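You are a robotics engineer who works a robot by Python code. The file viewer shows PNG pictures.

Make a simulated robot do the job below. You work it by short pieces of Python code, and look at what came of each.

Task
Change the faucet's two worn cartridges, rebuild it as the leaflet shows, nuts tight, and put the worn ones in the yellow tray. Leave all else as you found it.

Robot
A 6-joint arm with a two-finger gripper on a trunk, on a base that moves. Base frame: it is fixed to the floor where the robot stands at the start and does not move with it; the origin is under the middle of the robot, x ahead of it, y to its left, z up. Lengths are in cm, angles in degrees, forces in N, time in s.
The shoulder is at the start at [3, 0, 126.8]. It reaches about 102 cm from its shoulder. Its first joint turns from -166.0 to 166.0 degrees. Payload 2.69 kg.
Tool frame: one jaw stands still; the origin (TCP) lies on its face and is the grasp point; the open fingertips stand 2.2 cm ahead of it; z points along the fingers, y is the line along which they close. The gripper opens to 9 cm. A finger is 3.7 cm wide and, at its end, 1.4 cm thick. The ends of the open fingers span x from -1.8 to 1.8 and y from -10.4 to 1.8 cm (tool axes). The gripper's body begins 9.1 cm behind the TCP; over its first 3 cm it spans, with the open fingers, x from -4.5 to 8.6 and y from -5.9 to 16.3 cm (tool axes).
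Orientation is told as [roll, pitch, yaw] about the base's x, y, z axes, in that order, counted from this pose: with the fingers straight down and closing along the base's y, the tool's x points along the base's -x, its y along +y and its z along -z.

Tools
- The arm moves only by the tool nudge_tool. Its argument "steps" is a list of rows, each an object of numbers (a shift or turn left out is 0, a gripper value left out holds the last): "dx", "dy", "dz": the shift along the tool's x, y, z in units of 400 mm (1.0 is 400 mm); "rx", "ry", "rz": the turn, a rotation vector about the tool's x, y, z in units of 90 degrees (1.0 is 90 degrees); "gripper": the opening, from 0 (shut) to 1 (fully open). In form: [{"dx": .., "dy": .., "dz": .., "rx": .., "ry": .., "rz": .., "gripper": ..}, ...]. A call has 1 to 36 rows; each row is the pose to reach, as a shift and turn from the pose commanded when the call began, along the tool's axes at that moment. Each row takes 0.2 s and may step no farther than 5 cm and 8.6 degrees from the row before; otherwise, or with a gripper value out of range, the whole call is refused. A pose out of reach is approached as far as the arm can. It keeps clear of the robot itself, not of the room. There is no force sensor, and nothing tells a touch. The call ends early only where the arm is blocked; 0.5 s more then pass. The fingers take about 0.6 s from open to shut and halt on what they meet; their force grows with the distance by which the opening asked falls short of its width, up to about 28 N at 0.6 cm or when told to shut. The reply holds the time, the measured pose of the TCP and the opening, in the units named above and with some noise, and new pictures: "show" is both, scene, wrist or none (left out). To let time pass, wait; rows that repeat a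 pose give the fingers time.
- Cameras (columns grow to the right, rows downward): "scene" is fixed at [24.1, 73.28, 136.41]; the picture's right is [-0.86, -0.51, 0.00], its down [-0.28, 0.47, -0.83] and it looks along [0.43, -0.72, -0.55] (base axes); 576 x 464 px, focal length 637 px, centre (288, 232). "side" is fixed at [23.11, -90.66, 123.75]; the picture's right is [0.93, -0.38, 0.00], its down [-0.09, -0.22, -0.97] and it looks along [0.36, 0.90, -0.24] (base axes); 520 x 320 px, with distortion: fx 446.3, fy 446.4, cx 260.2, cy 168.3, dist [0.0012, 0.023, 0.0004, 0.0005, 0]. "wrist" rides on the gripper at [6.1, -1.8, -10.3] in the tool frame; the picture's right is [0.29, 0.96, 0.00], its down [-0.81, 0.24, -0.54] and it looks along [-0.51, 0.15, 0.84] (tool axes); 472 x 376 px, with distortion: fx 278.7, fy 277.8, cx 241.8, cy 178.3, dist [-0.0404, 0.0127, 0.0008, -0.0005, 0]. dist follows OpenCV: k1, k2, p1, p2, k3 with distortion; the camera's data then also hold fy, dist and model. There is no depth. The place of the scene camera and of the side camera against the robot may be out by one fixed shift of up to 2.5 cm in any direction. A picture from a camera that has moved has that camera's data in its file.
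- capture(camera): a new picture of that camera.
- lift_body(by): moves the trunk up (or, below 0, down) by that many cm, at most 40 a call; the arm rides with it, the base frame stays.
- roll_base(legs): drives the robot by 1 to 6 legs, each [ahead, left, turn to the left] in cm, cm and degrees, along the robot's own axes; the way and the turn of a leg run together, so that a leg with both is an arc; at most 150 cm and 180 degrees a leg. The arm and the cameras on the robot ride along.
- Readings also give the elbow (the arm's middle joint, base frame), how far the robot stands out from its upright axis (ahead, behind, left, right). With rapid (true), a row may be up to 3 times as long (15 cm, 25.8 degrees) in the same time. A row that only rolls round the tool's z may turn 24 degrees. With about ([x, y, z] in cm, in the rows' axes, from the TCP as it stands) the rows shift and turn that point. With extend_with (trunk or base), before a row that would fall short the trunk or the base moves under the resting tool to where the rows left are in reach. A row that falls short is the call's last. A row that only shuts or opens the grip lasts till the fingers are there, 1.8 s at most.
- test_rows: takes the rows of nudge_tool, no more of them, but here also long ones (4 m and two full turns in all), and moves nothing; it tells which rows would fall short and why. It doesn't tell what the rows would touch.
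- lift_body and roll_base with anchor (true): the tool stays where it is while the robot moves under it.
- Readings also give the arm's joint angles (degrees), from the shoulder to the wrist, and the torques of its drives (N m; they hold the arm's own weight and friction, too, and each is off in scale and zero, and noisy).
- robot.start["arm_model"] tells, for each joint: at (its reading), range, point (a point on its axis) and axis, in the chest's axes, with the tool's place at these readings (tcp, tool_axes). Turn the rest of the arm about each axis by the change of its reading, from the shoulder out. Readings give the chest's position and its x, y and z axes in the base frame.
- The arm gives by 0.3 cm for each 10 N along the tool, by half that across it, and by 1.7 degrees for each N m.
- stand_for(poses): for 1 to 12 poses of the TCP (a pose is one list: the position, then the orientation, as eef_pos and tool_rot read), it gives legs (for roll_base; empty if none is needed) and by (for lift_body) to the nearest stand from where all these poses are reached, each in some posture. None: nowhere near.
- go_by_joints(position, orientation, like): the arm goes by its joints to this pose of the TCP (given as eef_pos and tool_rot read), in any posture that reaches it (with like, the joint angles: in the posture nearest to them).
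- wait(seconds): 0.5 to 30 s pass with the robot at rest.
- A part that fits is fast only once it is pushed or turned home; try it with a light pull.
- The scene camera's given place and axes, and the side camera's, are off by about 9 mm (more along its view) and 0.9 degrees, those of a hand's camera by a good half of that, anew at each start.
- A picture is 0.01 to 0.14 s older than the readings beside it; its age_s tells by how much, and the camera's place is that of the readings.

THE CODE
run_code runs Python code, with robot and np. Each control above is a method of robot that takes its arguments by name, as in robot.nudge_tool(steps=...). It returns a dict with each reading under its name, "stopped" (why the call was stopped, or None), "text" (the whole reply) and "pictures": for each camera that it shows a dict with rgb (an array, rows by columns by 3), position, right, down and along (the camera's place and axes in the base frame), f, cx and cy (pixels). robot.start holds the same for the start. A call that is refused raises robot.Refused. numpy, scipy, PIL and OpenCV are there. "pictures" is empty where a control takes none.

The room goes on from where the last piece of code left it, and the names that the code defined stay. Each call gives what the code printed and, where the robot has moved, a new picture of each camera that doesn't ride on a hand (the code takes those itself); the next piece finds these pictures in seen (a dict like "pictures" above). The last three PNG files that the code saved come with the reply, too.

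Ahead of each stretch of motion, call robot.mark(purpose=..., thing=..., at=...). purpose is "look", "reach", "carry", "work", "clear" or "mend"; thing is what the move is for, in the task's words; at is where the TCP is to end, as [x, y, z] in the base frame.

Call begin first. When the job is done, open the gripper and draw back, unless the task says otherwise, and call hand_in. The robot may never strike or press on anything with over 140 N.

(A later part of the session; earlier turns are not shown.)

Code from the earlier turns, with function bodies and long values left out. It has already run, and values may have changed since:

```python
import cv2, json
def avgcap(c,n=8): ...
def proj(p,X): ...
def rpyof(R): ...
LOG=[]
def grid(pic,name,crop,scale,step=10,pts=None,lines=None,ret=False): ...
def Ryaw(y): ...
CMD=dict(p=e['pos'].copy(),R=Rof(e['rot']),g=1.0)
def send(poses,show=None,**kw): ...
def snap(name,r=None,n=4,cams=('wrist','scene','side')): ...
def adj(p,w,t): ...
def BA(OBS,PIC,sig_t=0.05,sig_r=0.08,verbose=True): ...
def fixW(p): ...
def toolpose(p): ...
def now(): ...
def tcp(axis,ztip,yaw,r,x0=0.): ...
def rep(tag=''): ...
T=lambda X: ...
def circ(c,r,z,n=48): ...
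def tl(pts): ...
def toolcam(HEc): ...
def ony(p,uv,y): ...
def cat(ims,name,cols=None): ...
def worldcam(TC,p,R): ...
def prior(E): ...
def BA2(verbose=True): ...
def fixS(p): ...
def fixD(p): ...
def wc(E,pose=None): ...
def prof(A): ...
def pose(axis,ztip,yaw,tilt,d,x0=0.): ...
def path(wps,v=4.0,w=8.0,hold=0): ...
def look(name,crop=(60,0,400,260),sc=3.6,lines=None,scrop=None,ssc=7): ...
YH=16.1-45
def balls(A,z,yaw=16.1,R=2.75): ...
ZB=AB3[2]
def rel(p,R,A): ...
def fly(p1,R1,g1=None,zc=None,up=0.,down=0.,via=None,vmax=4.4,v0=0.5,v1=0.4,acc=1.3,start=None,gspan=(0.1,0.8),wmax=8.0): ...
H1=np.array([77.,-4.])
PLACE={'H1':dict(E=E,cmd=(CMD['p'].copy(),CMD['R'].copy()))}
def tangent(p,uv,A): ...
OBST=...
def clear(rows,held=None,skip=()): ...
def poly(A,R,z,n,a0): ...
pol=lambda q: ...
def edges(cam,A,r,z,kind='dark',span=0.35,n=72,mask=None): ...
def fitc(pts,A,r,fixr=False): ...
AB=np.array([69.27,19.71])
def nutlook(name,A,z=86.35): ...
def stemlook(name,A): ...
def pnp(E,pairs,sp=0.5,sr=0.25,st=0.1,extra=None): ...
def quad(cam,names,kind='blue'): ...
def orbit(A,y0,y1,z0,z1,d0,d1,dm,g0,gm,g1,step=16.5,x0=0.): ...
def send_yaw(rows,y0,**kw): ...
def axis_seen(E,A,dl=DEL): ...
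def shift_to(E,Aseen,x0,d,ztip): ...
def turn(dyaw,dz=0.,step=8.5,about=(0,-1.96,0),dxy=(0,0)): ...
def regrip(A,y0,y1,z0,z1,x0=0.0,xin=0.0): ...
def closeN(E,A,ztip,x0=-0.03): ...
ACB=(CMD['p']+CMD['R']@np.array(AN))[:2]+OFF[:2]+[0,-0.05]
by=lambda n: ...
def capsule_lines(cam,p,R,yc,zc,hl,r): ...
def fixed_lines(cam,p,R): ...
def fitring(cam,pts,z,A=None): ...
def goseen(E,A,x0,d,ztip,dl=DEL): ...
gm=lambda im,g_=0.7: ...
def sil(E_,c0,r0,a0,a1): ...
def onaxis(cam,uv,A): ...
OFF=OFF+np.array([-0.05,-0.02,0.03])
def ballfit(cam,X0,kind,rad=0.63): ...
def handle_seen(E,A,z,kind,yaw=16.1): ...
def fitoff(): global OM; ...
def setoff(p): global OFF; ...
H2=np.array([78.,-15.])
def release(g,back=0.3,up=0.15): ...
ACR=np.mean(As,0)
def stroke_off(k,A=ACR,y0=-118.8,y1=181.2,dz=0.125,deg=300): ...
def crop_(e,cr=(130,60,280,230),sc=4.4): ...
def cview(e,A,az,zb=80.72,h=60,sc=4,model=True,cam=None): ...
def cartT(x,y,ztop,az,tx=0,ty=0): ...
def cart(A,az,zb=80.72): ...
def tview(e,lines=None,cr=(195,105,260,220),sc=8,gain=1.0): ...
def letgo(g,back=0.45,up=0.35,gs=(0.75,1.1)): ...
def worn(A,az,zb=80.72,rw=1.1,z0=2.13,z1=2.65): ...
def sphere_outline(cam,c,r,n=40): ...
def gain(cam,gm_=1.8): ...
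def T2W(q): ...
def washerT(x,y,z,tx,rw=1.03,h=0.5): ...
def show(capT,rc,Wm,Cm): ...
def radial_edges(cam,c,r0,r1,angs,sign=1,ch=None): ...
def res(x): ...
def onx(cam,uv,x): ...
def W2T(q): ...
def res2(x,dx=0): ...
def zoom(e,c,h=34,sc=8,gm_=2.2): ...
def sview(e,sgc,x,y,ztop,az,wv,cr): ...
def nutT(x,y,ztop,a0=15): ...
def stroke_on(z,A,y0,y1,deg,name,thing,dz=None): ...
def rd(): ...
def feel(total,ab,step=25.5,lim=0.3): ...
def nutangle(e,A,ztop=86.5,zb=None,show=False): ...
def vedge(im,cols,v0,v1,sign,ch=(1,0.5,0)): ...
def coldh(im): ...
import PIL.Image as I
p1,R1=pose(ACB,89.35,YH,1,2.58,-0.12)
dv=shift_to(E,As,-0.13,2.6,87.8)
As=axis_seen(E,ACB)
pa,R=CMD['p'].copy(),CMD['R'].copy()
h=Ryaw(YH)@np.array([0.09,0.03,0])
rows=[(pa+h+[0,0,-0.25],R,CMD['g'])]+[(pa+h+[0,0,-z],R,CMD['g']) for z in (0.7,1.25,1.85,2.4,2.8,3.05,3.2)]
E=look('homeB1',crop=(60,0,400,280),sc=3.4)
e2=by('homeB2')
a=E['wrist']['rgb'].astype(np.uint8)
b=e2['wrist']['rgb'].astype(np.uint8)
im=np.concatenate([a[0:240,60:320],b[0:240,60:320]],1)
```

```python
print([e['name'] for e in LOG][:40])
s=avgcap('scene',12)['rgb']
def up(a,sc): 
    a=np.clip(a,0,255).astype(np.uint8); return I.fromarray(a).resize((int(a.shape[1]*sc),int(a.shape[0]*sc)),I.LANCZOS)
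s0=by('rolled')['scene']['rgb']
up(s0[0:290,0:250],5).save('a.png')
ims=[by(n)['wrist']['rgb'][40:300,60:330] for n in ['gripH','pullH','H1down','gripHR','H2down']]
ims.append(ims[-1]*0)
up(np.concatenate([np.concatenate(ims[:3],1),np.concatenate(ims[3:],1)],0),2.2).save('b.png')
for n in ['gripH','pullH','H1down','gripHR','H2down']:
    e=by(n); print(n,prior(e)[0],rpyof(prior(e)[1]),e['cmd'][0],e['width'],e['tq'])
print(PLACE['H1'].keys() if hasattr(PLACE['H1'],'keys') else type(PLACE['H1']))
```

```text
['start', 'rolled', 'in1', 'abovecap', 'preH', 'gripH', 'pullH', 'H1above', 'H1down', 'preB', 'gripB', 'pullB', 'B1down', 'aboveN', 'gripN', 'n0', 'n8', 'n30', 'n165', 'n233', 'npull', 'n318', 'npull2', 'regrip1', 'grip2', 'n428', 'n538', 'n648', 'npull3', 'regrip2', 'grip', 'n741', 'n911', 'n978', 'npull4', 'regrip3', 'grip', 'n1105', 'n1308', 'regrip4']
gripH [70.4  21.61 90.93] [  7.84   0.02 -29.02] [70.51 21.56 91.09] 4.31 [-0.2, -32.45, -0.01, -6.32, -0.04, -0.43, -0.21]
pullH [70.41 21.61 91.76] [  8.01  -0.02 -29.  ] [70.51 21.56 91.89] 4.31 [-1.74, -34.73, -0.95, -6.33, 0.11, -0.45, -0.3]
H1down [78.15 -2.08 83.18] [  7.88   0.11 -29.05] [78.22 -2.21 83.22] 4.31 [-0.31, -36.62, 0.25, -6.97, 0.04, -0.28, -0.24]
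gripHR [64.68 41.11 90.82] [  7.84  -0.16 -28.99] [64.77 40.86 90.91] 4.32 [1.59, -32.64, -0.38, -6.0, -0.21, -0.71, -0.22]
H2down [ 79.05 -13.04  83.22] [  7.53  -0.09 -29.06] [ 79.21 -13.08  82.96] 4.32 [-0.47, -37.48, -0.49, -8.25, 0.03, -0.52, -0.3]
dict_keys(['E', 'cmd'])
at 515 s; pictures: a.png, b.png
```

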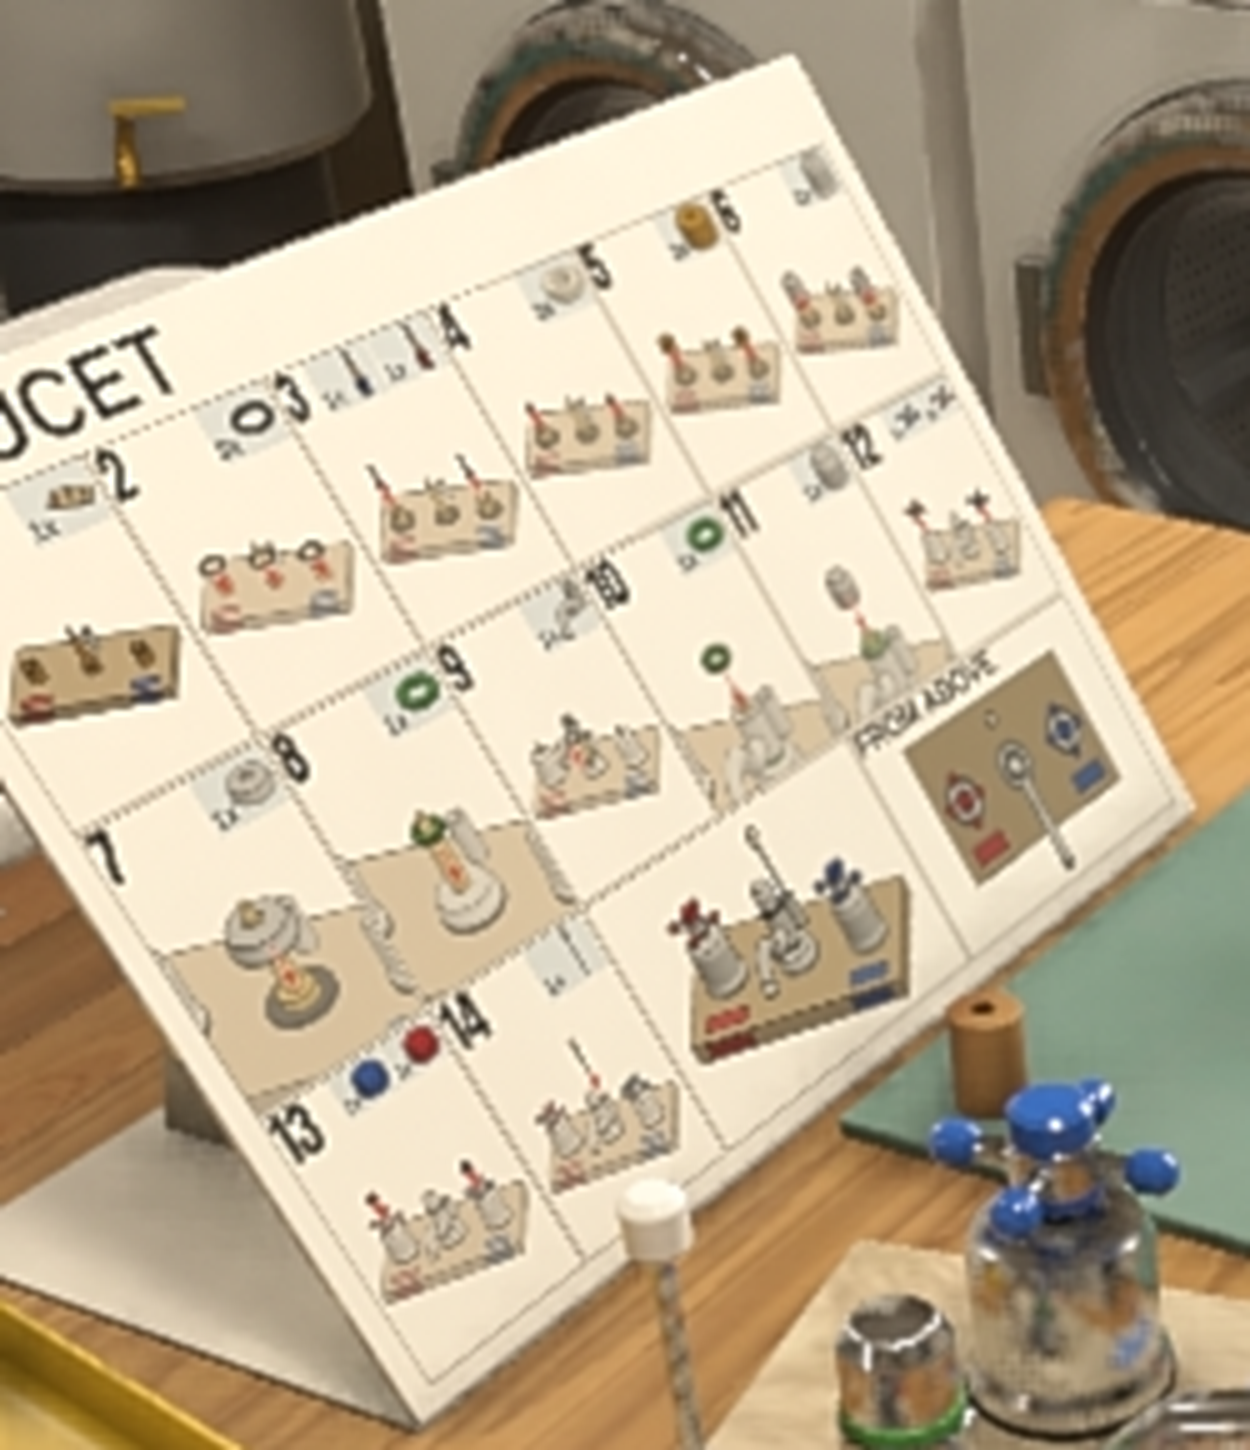

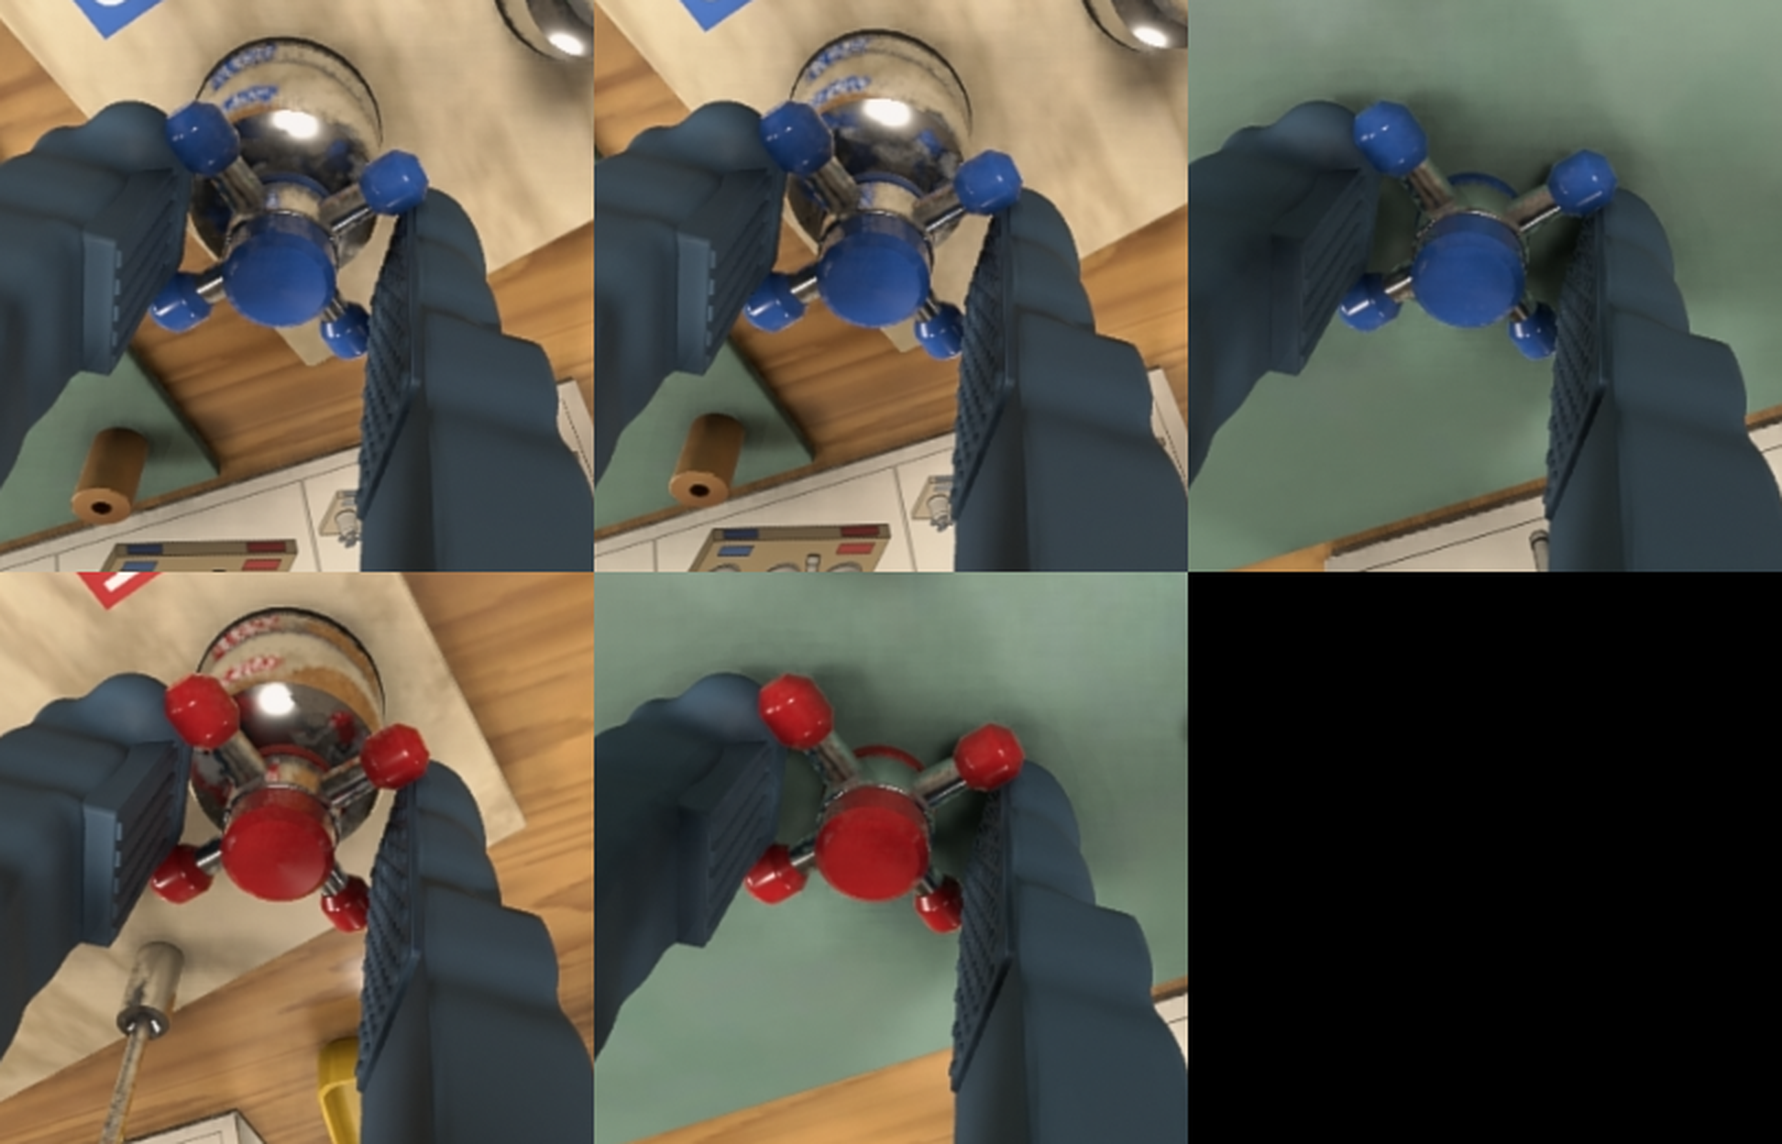

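```python
e=by('preH'); print(rel(*prior(e),handle_seen(e,AB,ZB,'blue')[0]),e['width'])
for n,A,k in [('gripH',ACB,'blue'),('gripHR',ACR,'red')]:
    e=by(n); c,ya=handle_seen(e,A,ZB,k); print(n,rel(*prior(e),c), 'gasket', rel(*prior(e),axis_seen(e,A)))
for n,A,k in [('H1down',H1,'blue'),('H2down',H2,'red')]:
    e=by(n); c,ya=handle_seen(e,A,81.9,k); print(n,rel(*prior(e),c))
e=by('gripB1'); w=wc(e)
grid(w,'a.png',(120,150,420,330),4,20,lines=[proj(w,circ(b[:2],0.63,b[2])) for A in (H1,H2) for b in balls(A,81.9,16.1)])
print(OBST)
```

```text
handle [69.34 19.7 ] R [2.8  2.76 2.74 2.82] yaw 16.2
{'x0': np.float64(0.01), 'd': np.float64(3.13), 'ztip': np.float64(88.64), 'rpy': array([  7.89,  -0.06, -28.99])} 5.61
handle [69.37 19.67] R [2.76 2.77 2.77 2.81] yaw 15.8
gripH {'x0': np.float64(-0.05), 'd': np.float64(2.49), 'ztip': np.float64(88.75), 'rpy': array([  7.84,   0.02, -29.02])} gasket {'x0': np.float64(-0.07), 'd': np.float64(2.39), 'ztip': np.float64(88.75), 'rpy': array([  7.84,   0.02, -29.02])}
handle [63.67 39.21] R [2.88 2.75 2.79 2.75] yaw 15.4
gripHR {'x0': np.float64(-0.02), 'd': np.float64(2.45), 'ztip': np.float64(88.65), 'rpy': array([  7.84,  -0.16, -28.99])} gasket {'x0': np.float64(-0.02), 'd': np.float64(2.34), 'ztip': np.float64(88.65), 'rpy': array([  7.84,  -0.16, -28.99])}
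handle [77.09 -3.98] R [2.75 2.77 2.76 2.78] yaw 15.7
H1down {'x0': np.float64(-0.0), 'd': np.float64(2.48), 'ztip': np.float64(81.0), 'rpy': array([  7.88,   0.11, -29.05])}
handle [ 78.08 -14.97] R [2.88 2.78 2.81 2.75] yaw 15.5
H2down {'x0': np.float64(-0.08), 'd': np.float64(2.44), 'ztip': np.float64(81.04), 'rpy': array([  7.53,  -0.09, -29.06])}
{'col': (66.44, 29.47, 1.4, 91.6), 'knob': (71.91, 31.09, 0.9, 93.95), 'post1': (81.5, 7.7, 1.3, 84.1), 'H1': (np.float64(77.0), np.float64(-4.0), 3.4, 83.3), 'sp1': (63.5, 28.6, 0.8, 89), 'sp2': (60.5, 27.8, 0.8, 91.5), 'sp3': (58, 27, 0.8, 91.5), 'sp4': (55.5, 26.3, 0.8, 90), 'B1': (np.float64(69.5), np.float64(-11.0), 2.8, 85.9), 'valveC': (np.float64(69.27), np.float64(19.71), 1.65, 85.2), 'O1': (np.float64(74.3), np.float64(6.0), 1.6, 87.2), 'H2': (np.float64(78.0), np.float64(-15.0), 3.4, 83.4), 'valveR': (np.float64(63.6), np.float64(39.2), 1.65, 85.2), 'O2': (np.float64(59.3), np.float64(5.2), 1.6, 87.2), 'stemC': (np.float64(69.37063363819944), np.float64(19.785959690700654), 0.5, 90.0), 'stemR': (np.float64(63.68345212033564), np.float64(39.25370753832483), 0.5, 90.0), 'nutC': (np.float64(69.37063363819944), np.float64(19.785959690700654), 2.1, 86.5), 'nutR': (np.float64(63.68345212033564), np.float64(39.25370753832483), 2.1, 86.5), 'bellR': (np.float64(63.68345212033564), np.float64(39.25370753832483), 2.6, 87.8)}
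at 515 s; pictures: a.png
```

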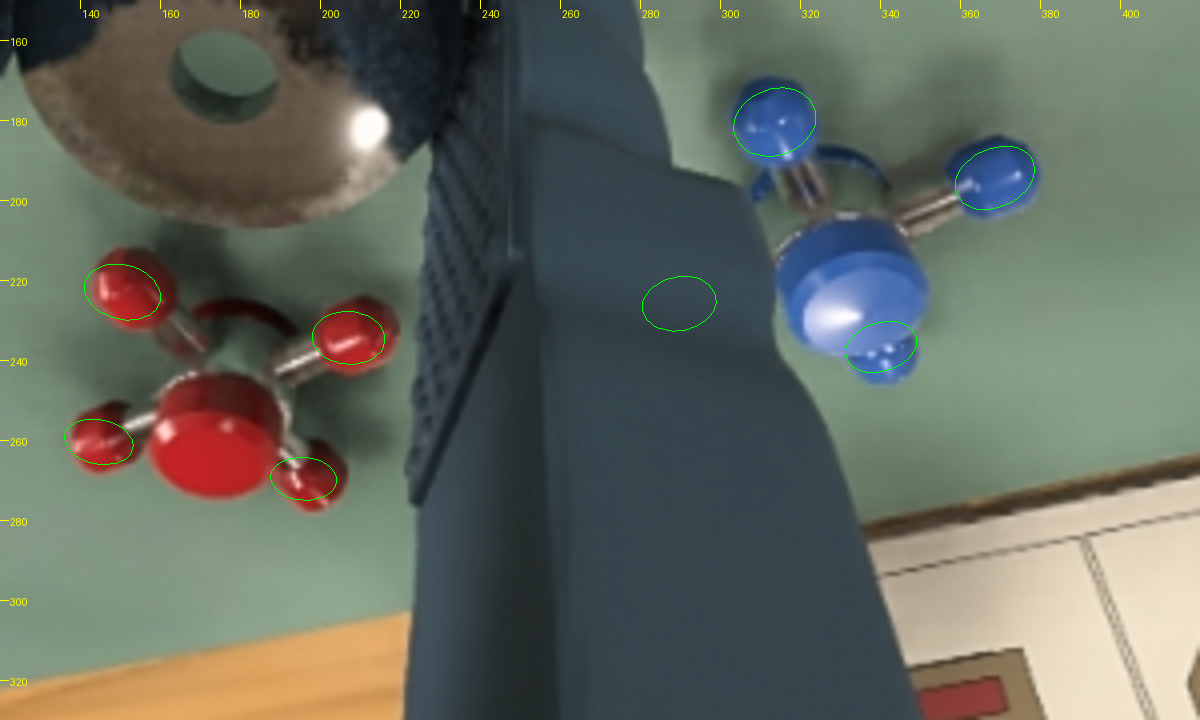

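```python
H1=np.array([77.08,-3.98]); H2=np.array([78.08,-14.9])
OBST.pop('B1'); OBST['bellC']=(ACB[0],ACB[1],2.6,87.8)
pa,R=CMD['p'].copy(),CMD['R'].copy(); y=R[:,1]*[1,1,0]
rel_rows=[(pa+[0,0,0.1],R,5.0/9),(pa+[0,0,0.15],R,5.5/9),(pa+y*0.35+[0,0,0.3],R,5.95/9)]
setoff(H1)
p1,R1=pose(H1,81.3,YH,8,3.1,0.0)
rows=fly(p1,R1,g1=5.6,zc=94.2,up=5.0,down=3.0,start=rel_rows[-1],v0=0.8)
print(clear(rows,skip=('H1','bellC','valveC','nutC')))
print(np.array([np.r_[r_[0]+OFF,r_[2]*9] for r_ in rows]))
gap=clear(rows,skip=('H1','bellC','valveC','nutC','stemC'))
if gap>1:
    robot.mark(purpose='clear',thing='cold bell',at=[float(x) for x in rows[3][0]+OFF])
    send(rel_rows+rows[:4])
    robot.mark(purpose='reach',thing='cold handle',at=[float(x) for x in p1])
    r=send(rows[4:])
    E=look('preH1',crop=(60,20,360,300),sc=3.6)
    c,ya=handle_seen(E,H1,81.9,'blue'); print(rel(*prior(E),c))
```

```text
rows 15 gaps {'O1': 2.6, 'H2': 2.1, 'stemC': 1.3}
1.2585846480577392
[[70.69 22.25 88.31  5.95]
 [70.69 22.25 89.5   5.95]
 [70.69 22.25 90.99  5.95]
 [70.76 22.03 93.09  5.95]
 [71.94 18.41 94.18  5.94]
 [73.22 14.47 94.2   5.87]
 [74.5  10.54 94.2   5.79]
 [75.78  6.61 94.01  5.7 ]
 [77.02  2.79 93.06  5.63]
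 [78.03 -0.3  90.72  5.6 ]
 [78.4  -1.45 87.72  5.6 ]
 [78.43 -1.53 85.83  5.6 ]
 [78.43 -1.53 84.76  5.6 ]
 [78.43 -1.53 83.97  5.6 ]
 [78.43 -1.53 83.48  5.6 ]]
rows 15 gaps {'O1': 2.6, 'H2': 2.1}
preH1 t 520.5 tool [78.34 -1.45 83.45] [  7.8   -0.04 -28.75] cmd+off [78.43 -1.53 83.48] [  8.    0.  -28.9] d [-0.09  0.09 -0.03] w 5.72 tq [-0.52, -39.36, -0.38, -7.18, 0.11, -0.4, -0.19]
handle [77.06 -3.97] R [2.74 2.76 2.72 2.8 ] yaw 15.9
{'x0': np.float64(-0.08), 'd': np.float64(3.13), 'ztip': np.float64(81.27), 'rpy': array([  7.8 ,  -0.04, -28.75])}
at 521 s; pictures: scene, side, a.png, b.png
```

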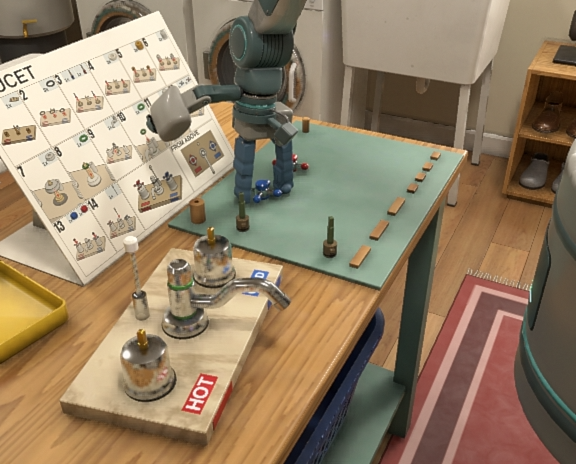

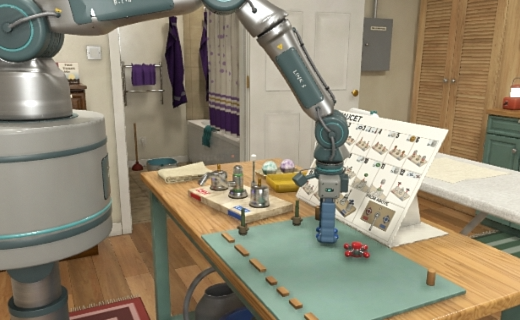

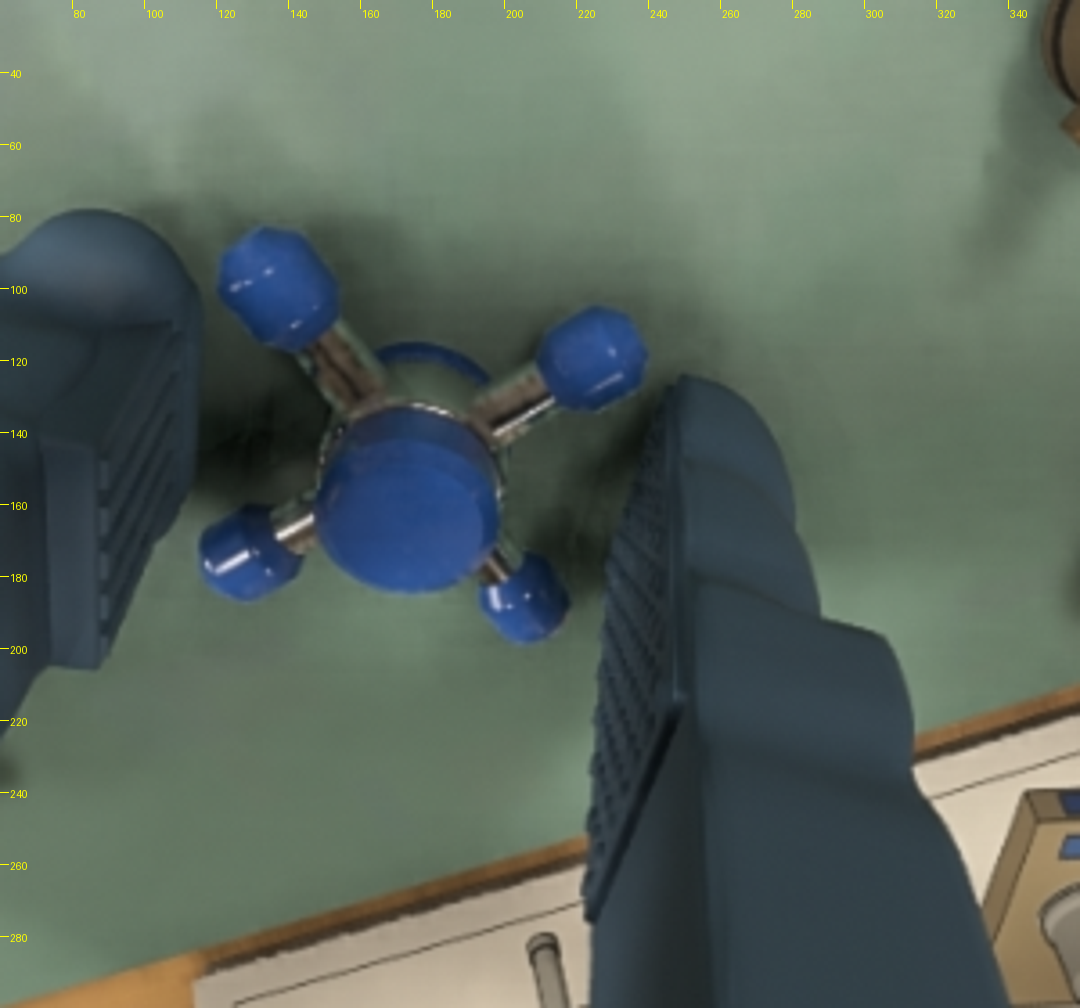

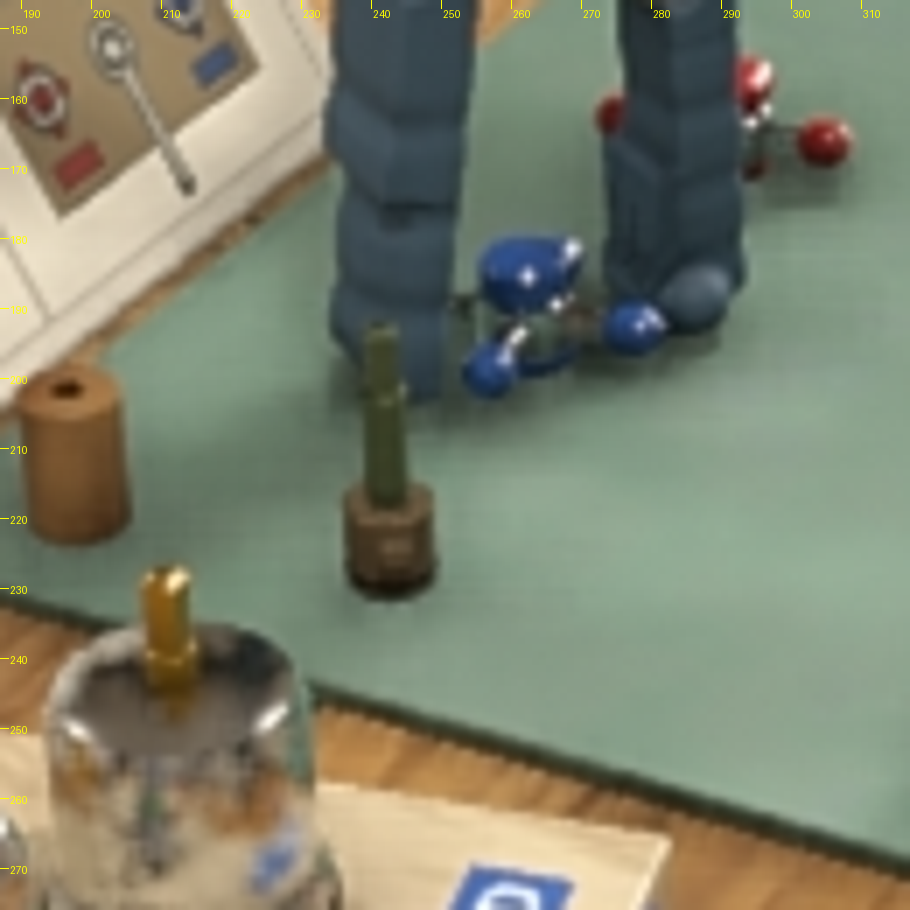

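```python
pa,R=CMD['p'].copy(),CMD['R'].copy()
dv=shift_to(E,c,-0.02,2.5,81.0); print(dv)
r=send([(pa+dv*0.6,R,5.2/9),(pa+dv,R,4.8/9),(pa+dv,R,4.4/9),(pa+dv,R,3.2/9),(pa+dv,R,3.2/9)])
E=look('gripH1',crop=(60,20,360,300),sc=3.6)
c,ya=handle_seen(E,H1,81.9,'blue'); print(rel(*prior(E),c))
def cmp(e1,e2,cr=(80,50,280,230),sc=4.2,name='c.png'):
    a=e1['wrist']['rgb'][cr[1]:cr[3],cr[0]:cr[2]]; b=e2['wrist']['rgb'][cr[1]:cr[3],cr[0]:cr[2]]
    up(np.concatenate([a,b],1),sc).save(name)
def ballpx(e,A,z,kind):
    w=wc(e); o=[]
    for b in balls(A,z,16.1):
        oo,v=ballfit(w,b,kind); o.append(proj(w,oo+v*12)[0])
    return np.array(o)
print(ballpx(E,H1,81.9,'blue')-ballpx(by('gripH'),ACB,ZB,'blue'))
cmp(E,by('gripH'))
```

```text
[-0.25 -0.58 -0.27]
gripH1 t 522.2 tool [78.09 -2.02 83.18] [  7.82  -0.01 -28.8 ] cmd+off [78.18 -2.12 83.21] [  8.    0.  -28.9] d [-0.09  0.1  -0.03] w 4.34 tq [-1.66, -37.24, -0.17, -7.38, 0.17, -0.26, -0.27]
handle [76.96 -3.89] R [2.72 2.74 2.69 2.74] yaw 15.8
{'x0': np.float64(0.09), 'd': np.float64(2.48), 'ztip': np.float64(81.0), 'rpy': array([  7.82,  -0.01, -28.8 ])}
[[ 0.1  -1.91]
 [ 0.56 -1.96]
 [ 0.95 -0.76]
 [ 0.96 -3.04]]
at 522 s; pictures: scene, side, a.png, b.png, c.png
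```

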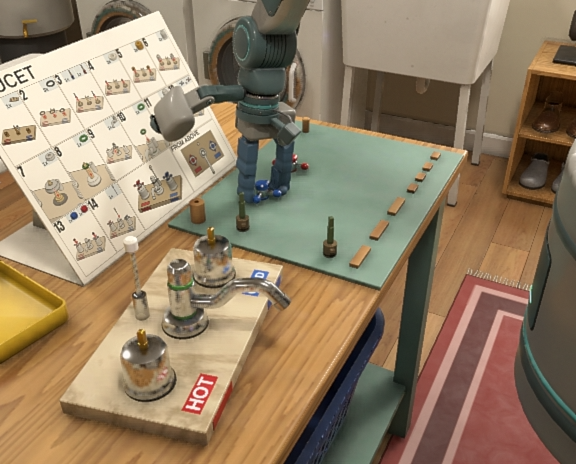

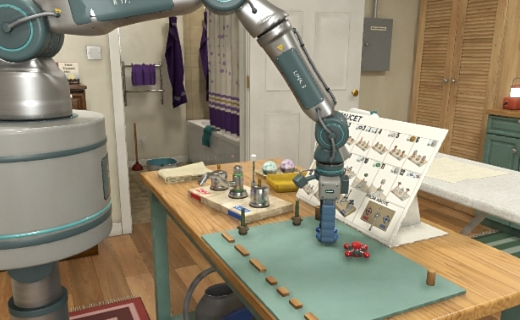

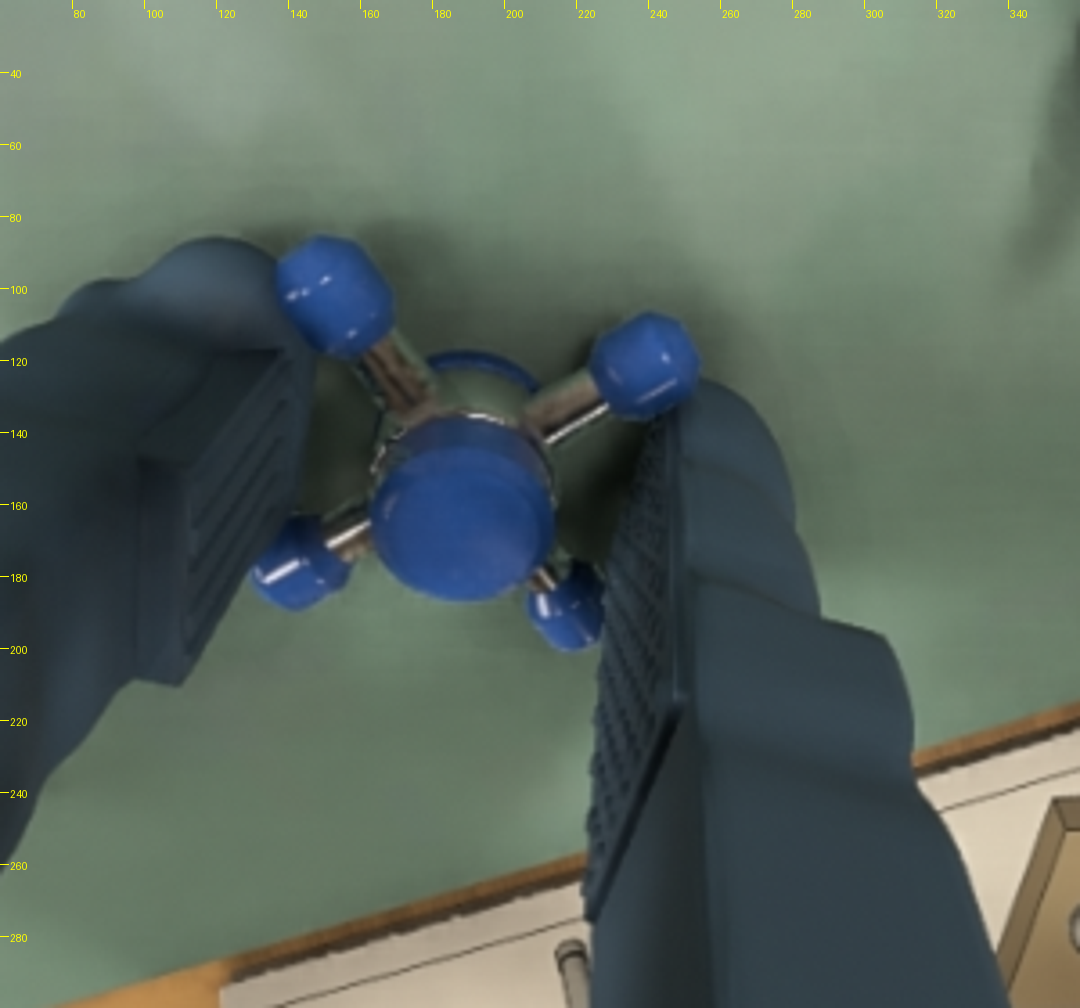

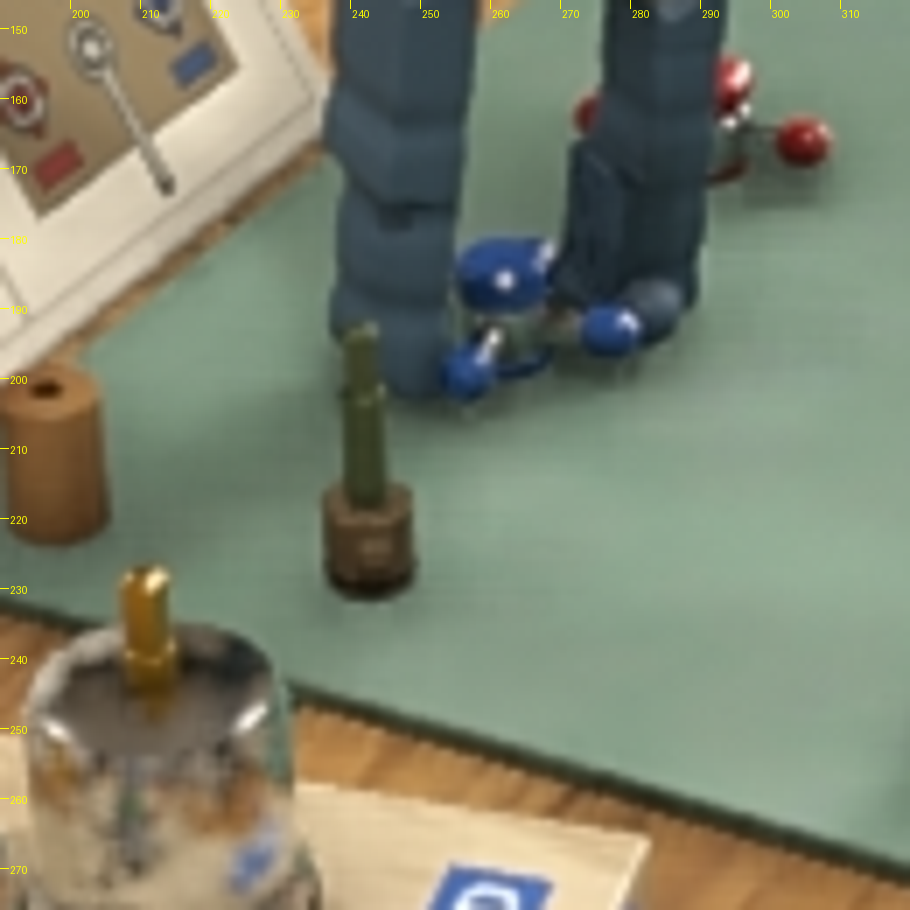

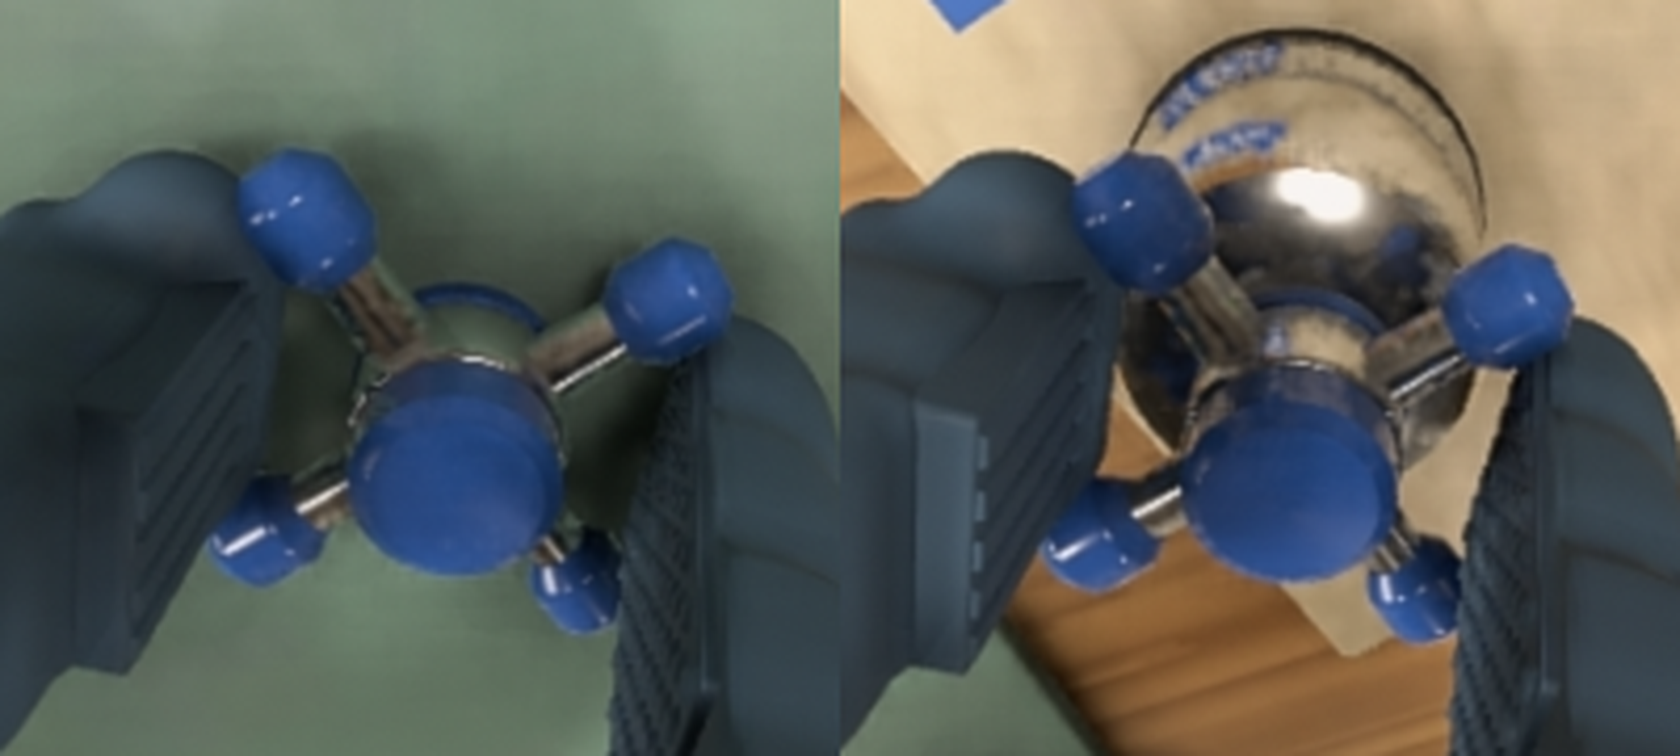

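```python
print([e['name'] for e in LOG][40:])
def sq(A,az,z,af=0.62):
    return np.array([[A[0]+af*0.7071*np.cos(np.radians(az+45+90*k)),A[1]+af*0.7071*np.sin(np.radians(az+45+90*k)),z] for k in range(5)])
def topdown(e,A,z,half=0.8,n=480):
    w=wc(e); u=np.linspace(-half,half,n); XX,YY=np.meshgrid(u,-u)
    P=np.c_[A[0]+XX.ravel(),A[1]+YY.ravel(),np.full(n*n,z)]
    uv=proj(w,P); im=cv2.remap(w['rgb'].astype(np.float32),(uv[:,0]-.5).reshape(n,n).astype(np.float32),(uv[:,1]-.5).reshape(n,n).astype(np.float32),cv2.INTER_CUBIC)
    im=np.clip(im*1.4,0,255).astype(np.uint8).copy()
    q=sq(A,16.1,z); pts=np.c_[(q[:,0]-A[0]+half)/(2*half)*(n-1),(half-(q[:,1]-A[1]))/(2*half)*(n-1)]
    cv2.polylines(im,[pts.astype(np.int32)],False,(0,255,0),1); return im
names=[('gripB',ACB),('homeB1',ACB),('homeB2',ACR)]
nm=[e['name'] for e in LOG]
if 'gripBR' in nm: names.append(('gripBR',ACR))
ims=[topdown(by(n),A,89.95) for n,A in names]
I.fromarray(np.concatenate(ims,1)).save('a.png')
```

```text
['grip', 'n1461', 'N1down', 'N1down2', 'aboveW', 'preW', 'gripW', 'pullW', 'preC', 'gripC', 'pullC', 'O1down', 'O1down2', 'O1free', 'aboveHR', 'gripHR', 'pullHR', 'H2down', 'preBR', 'preBR2', 'gripBR', 'B2down', 'preNR', 'grip', 'r300', 'regripR1', 'grip', 'r600', 'regripR2', 'grip', 'r900', 'regripR3', 'grip', 'r1200', 'regripR4', 'grip', 'r1470', 'N2down', 'preCR', 'gripCR', 'O2down', 'O2free', 'preNB', 'gripNB', 'aboveNB', 'inNB', 'homeNB', 'preNRed', 'gripNRed', 'aboveNR', 'homeNR', 'preW2', 'gripW2', 'pullW2', 'preW2b', 'gripW2b', 'preW2c', 'gripW2c', 'pullW2c', 'aboveW2', 'onW2', 'W2placed', 'preW1', 'gripW1', 'pullW1', 'aboveW1', 'onW1', 'downW1', 'preN1', 'gripN1', 'aboveN1', 'lowN1', 'seatN1', 'c330', 'regrip_c660', 'grip', 'c660', 'regrip_c990', 'grip', 'c990', 'regrip_c1320', 'grip',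 'c1320', 'regrip_c1430', 'grip', 'c1430', 'cfeel', 'ctight', 'preN2', 'gripN2', 'aboveN2', 'lowN2', 'seatN2', 'h330', 'regrip_h660', 'grip', 'h660', 'regrip_h990', 'grip', 'h990', 'regrip_h1320', 'grip', 'h1320', 'regrip_h1427', 'grip', 'h1427', 'h1457', 'htight', 'preB2', 'gripB2', 'aboveB2', 'lowB2', 'homeB2', 'preB1', 'gripB1', 'aboveB1', 'lowB1', 'homeB1', 'preH1', 'gripH1']
at 522 s; pictures: a.png
```

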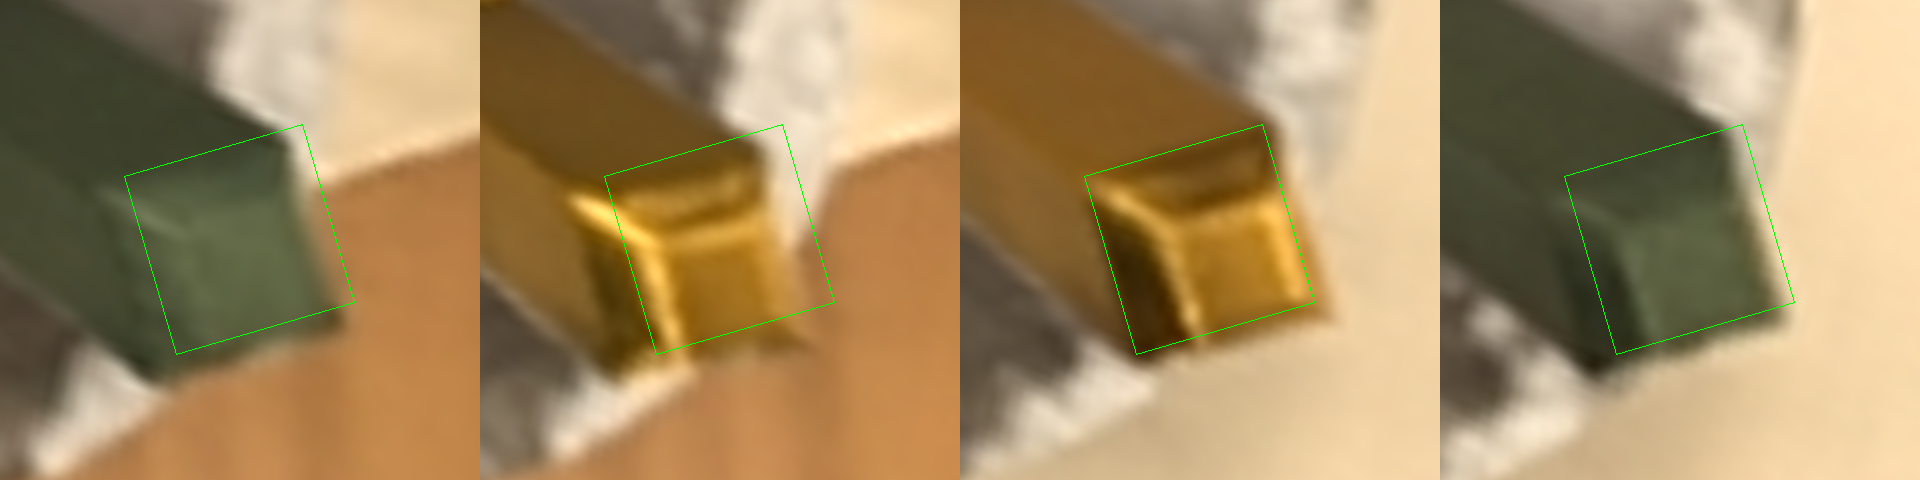

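```python
for n,A in [('preH',ACB),('gripH',ACB),('pullH',ACB),('aboveHR',ACR),('gripHR',ACR),('pullHR',ACR)]:
    e=by(n); print(n,rel(*prior(e),axis_seen(e,A)),'reading',rel(*prior(e),A)['x0'],rel(*prior(e),A)['d'])
setoff(ACB)
p1,R1=pose(ACB,90.75,YH-0.3,8,2.40,0.02)
rows=fly(p1,R1,zc=95.2,up=2.5,down=1.0,v1=0.3)
gap=clear(rows,held=((0,-2.5,2.5),3.4),skip=('H1','bellC','valveC','nutC','stemC'))
print(np.array([r_[0]+OFF for r_ in rows]))
if gap>1:
    robot.mark(purpose='carry',thing='cold handle',at=[float(x) for x in p1-[0,0,2.0]])
    r=send(rows)
    E=look('aboveH1',crop=(60,20,360,300),sc=3.6)
    As=axis_seen(E,ACB); print(As,rel(*prior(E),As))
    cmp(E,by('pullH'),cr=(80,30,280,230))
```

```text
preH {'x0': np.float64(-0.02), 'd': np.float64(3.03), 'ztip': np.float64(88.64), 'rpy': array([  7.89,  -0.06, -28.99])} reading 0.02 3.04
gripH {'x0': np.float64(-0.07), 'd': np.float64(2.39), 'ztip': np.float64(88.75), 'rpy': array([  7.84,   0.02, -29.02])} reading 0.01 2.39
pullH {'x0': np.float64(-0.04), 'd': np.float64(2.42), 'ztip': np.float64(89.58), 'rpy': array([  8.01,  -0.02, -29.  ])} reading 0.03 2.41
aboveHR {'x0': np.float64(-0.07), 'd': np.float64(3.25), 'ztip': np.float64(91.76), 'rpy': array([  7.88,  -0.06, -29.08])} reading -0.06 3.22
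gripHR {'x0': np.float64(-0.02), 'd': np.float64(2.34), 'ztip': np.float64(88.65), 'rpy': array([  7.84,  -0.16, -28.99])} reading -0.02 2.41
pullHR {'x0': np.float64(-0.04), 'd': np.float64(2.31), 'ztip': np.float64(89.49), 'rpy': array([  8.05,  -0.26, -29.06])} reading 0.03 2.33
rows 13 gaps {'O1': 3.0}
[[78.21 -2.05 83.79]
 [78.21 -2.05 84.76]
 [78.2  -2.02 86.48]
 [77.96 -1.28 89.93]
 [77.11  1.29 93.18]
 [75.87  5.06 94.77]
 [74.53  9.11 95.2 ]
 [73.18 13.2  95.2 ]
 [71.92 17.02 95.2 ]
 [70.97 19.92 95.07]
 [70.42 21.57 94.15]
 [70.41 21.6  93.35]
 [70.41 21.6  92.93]]
aboveH1 t 525.9 tool [70.36 21.43 92.89] [  7.86  -0.11 -29.3 ] cmd+off [70.41 21.6  92.93] [  8.    0.  -29.2] d [-0.05 -0.18 -0.04] w 4.34 tq [-0.4, -33.65, -0.83, -6.07, 0.04, -0.28, -0.23]
[69.41 19.67] {'x0': np.float64(-0.03), 'd': np.float64(2.3), 'ztip': np.float64(90.71), 'rpy': array([  7.86,  -0.11, -29.3 ])}
at 526 s; pictures: scene, side, a.png, b.png, c.png
```

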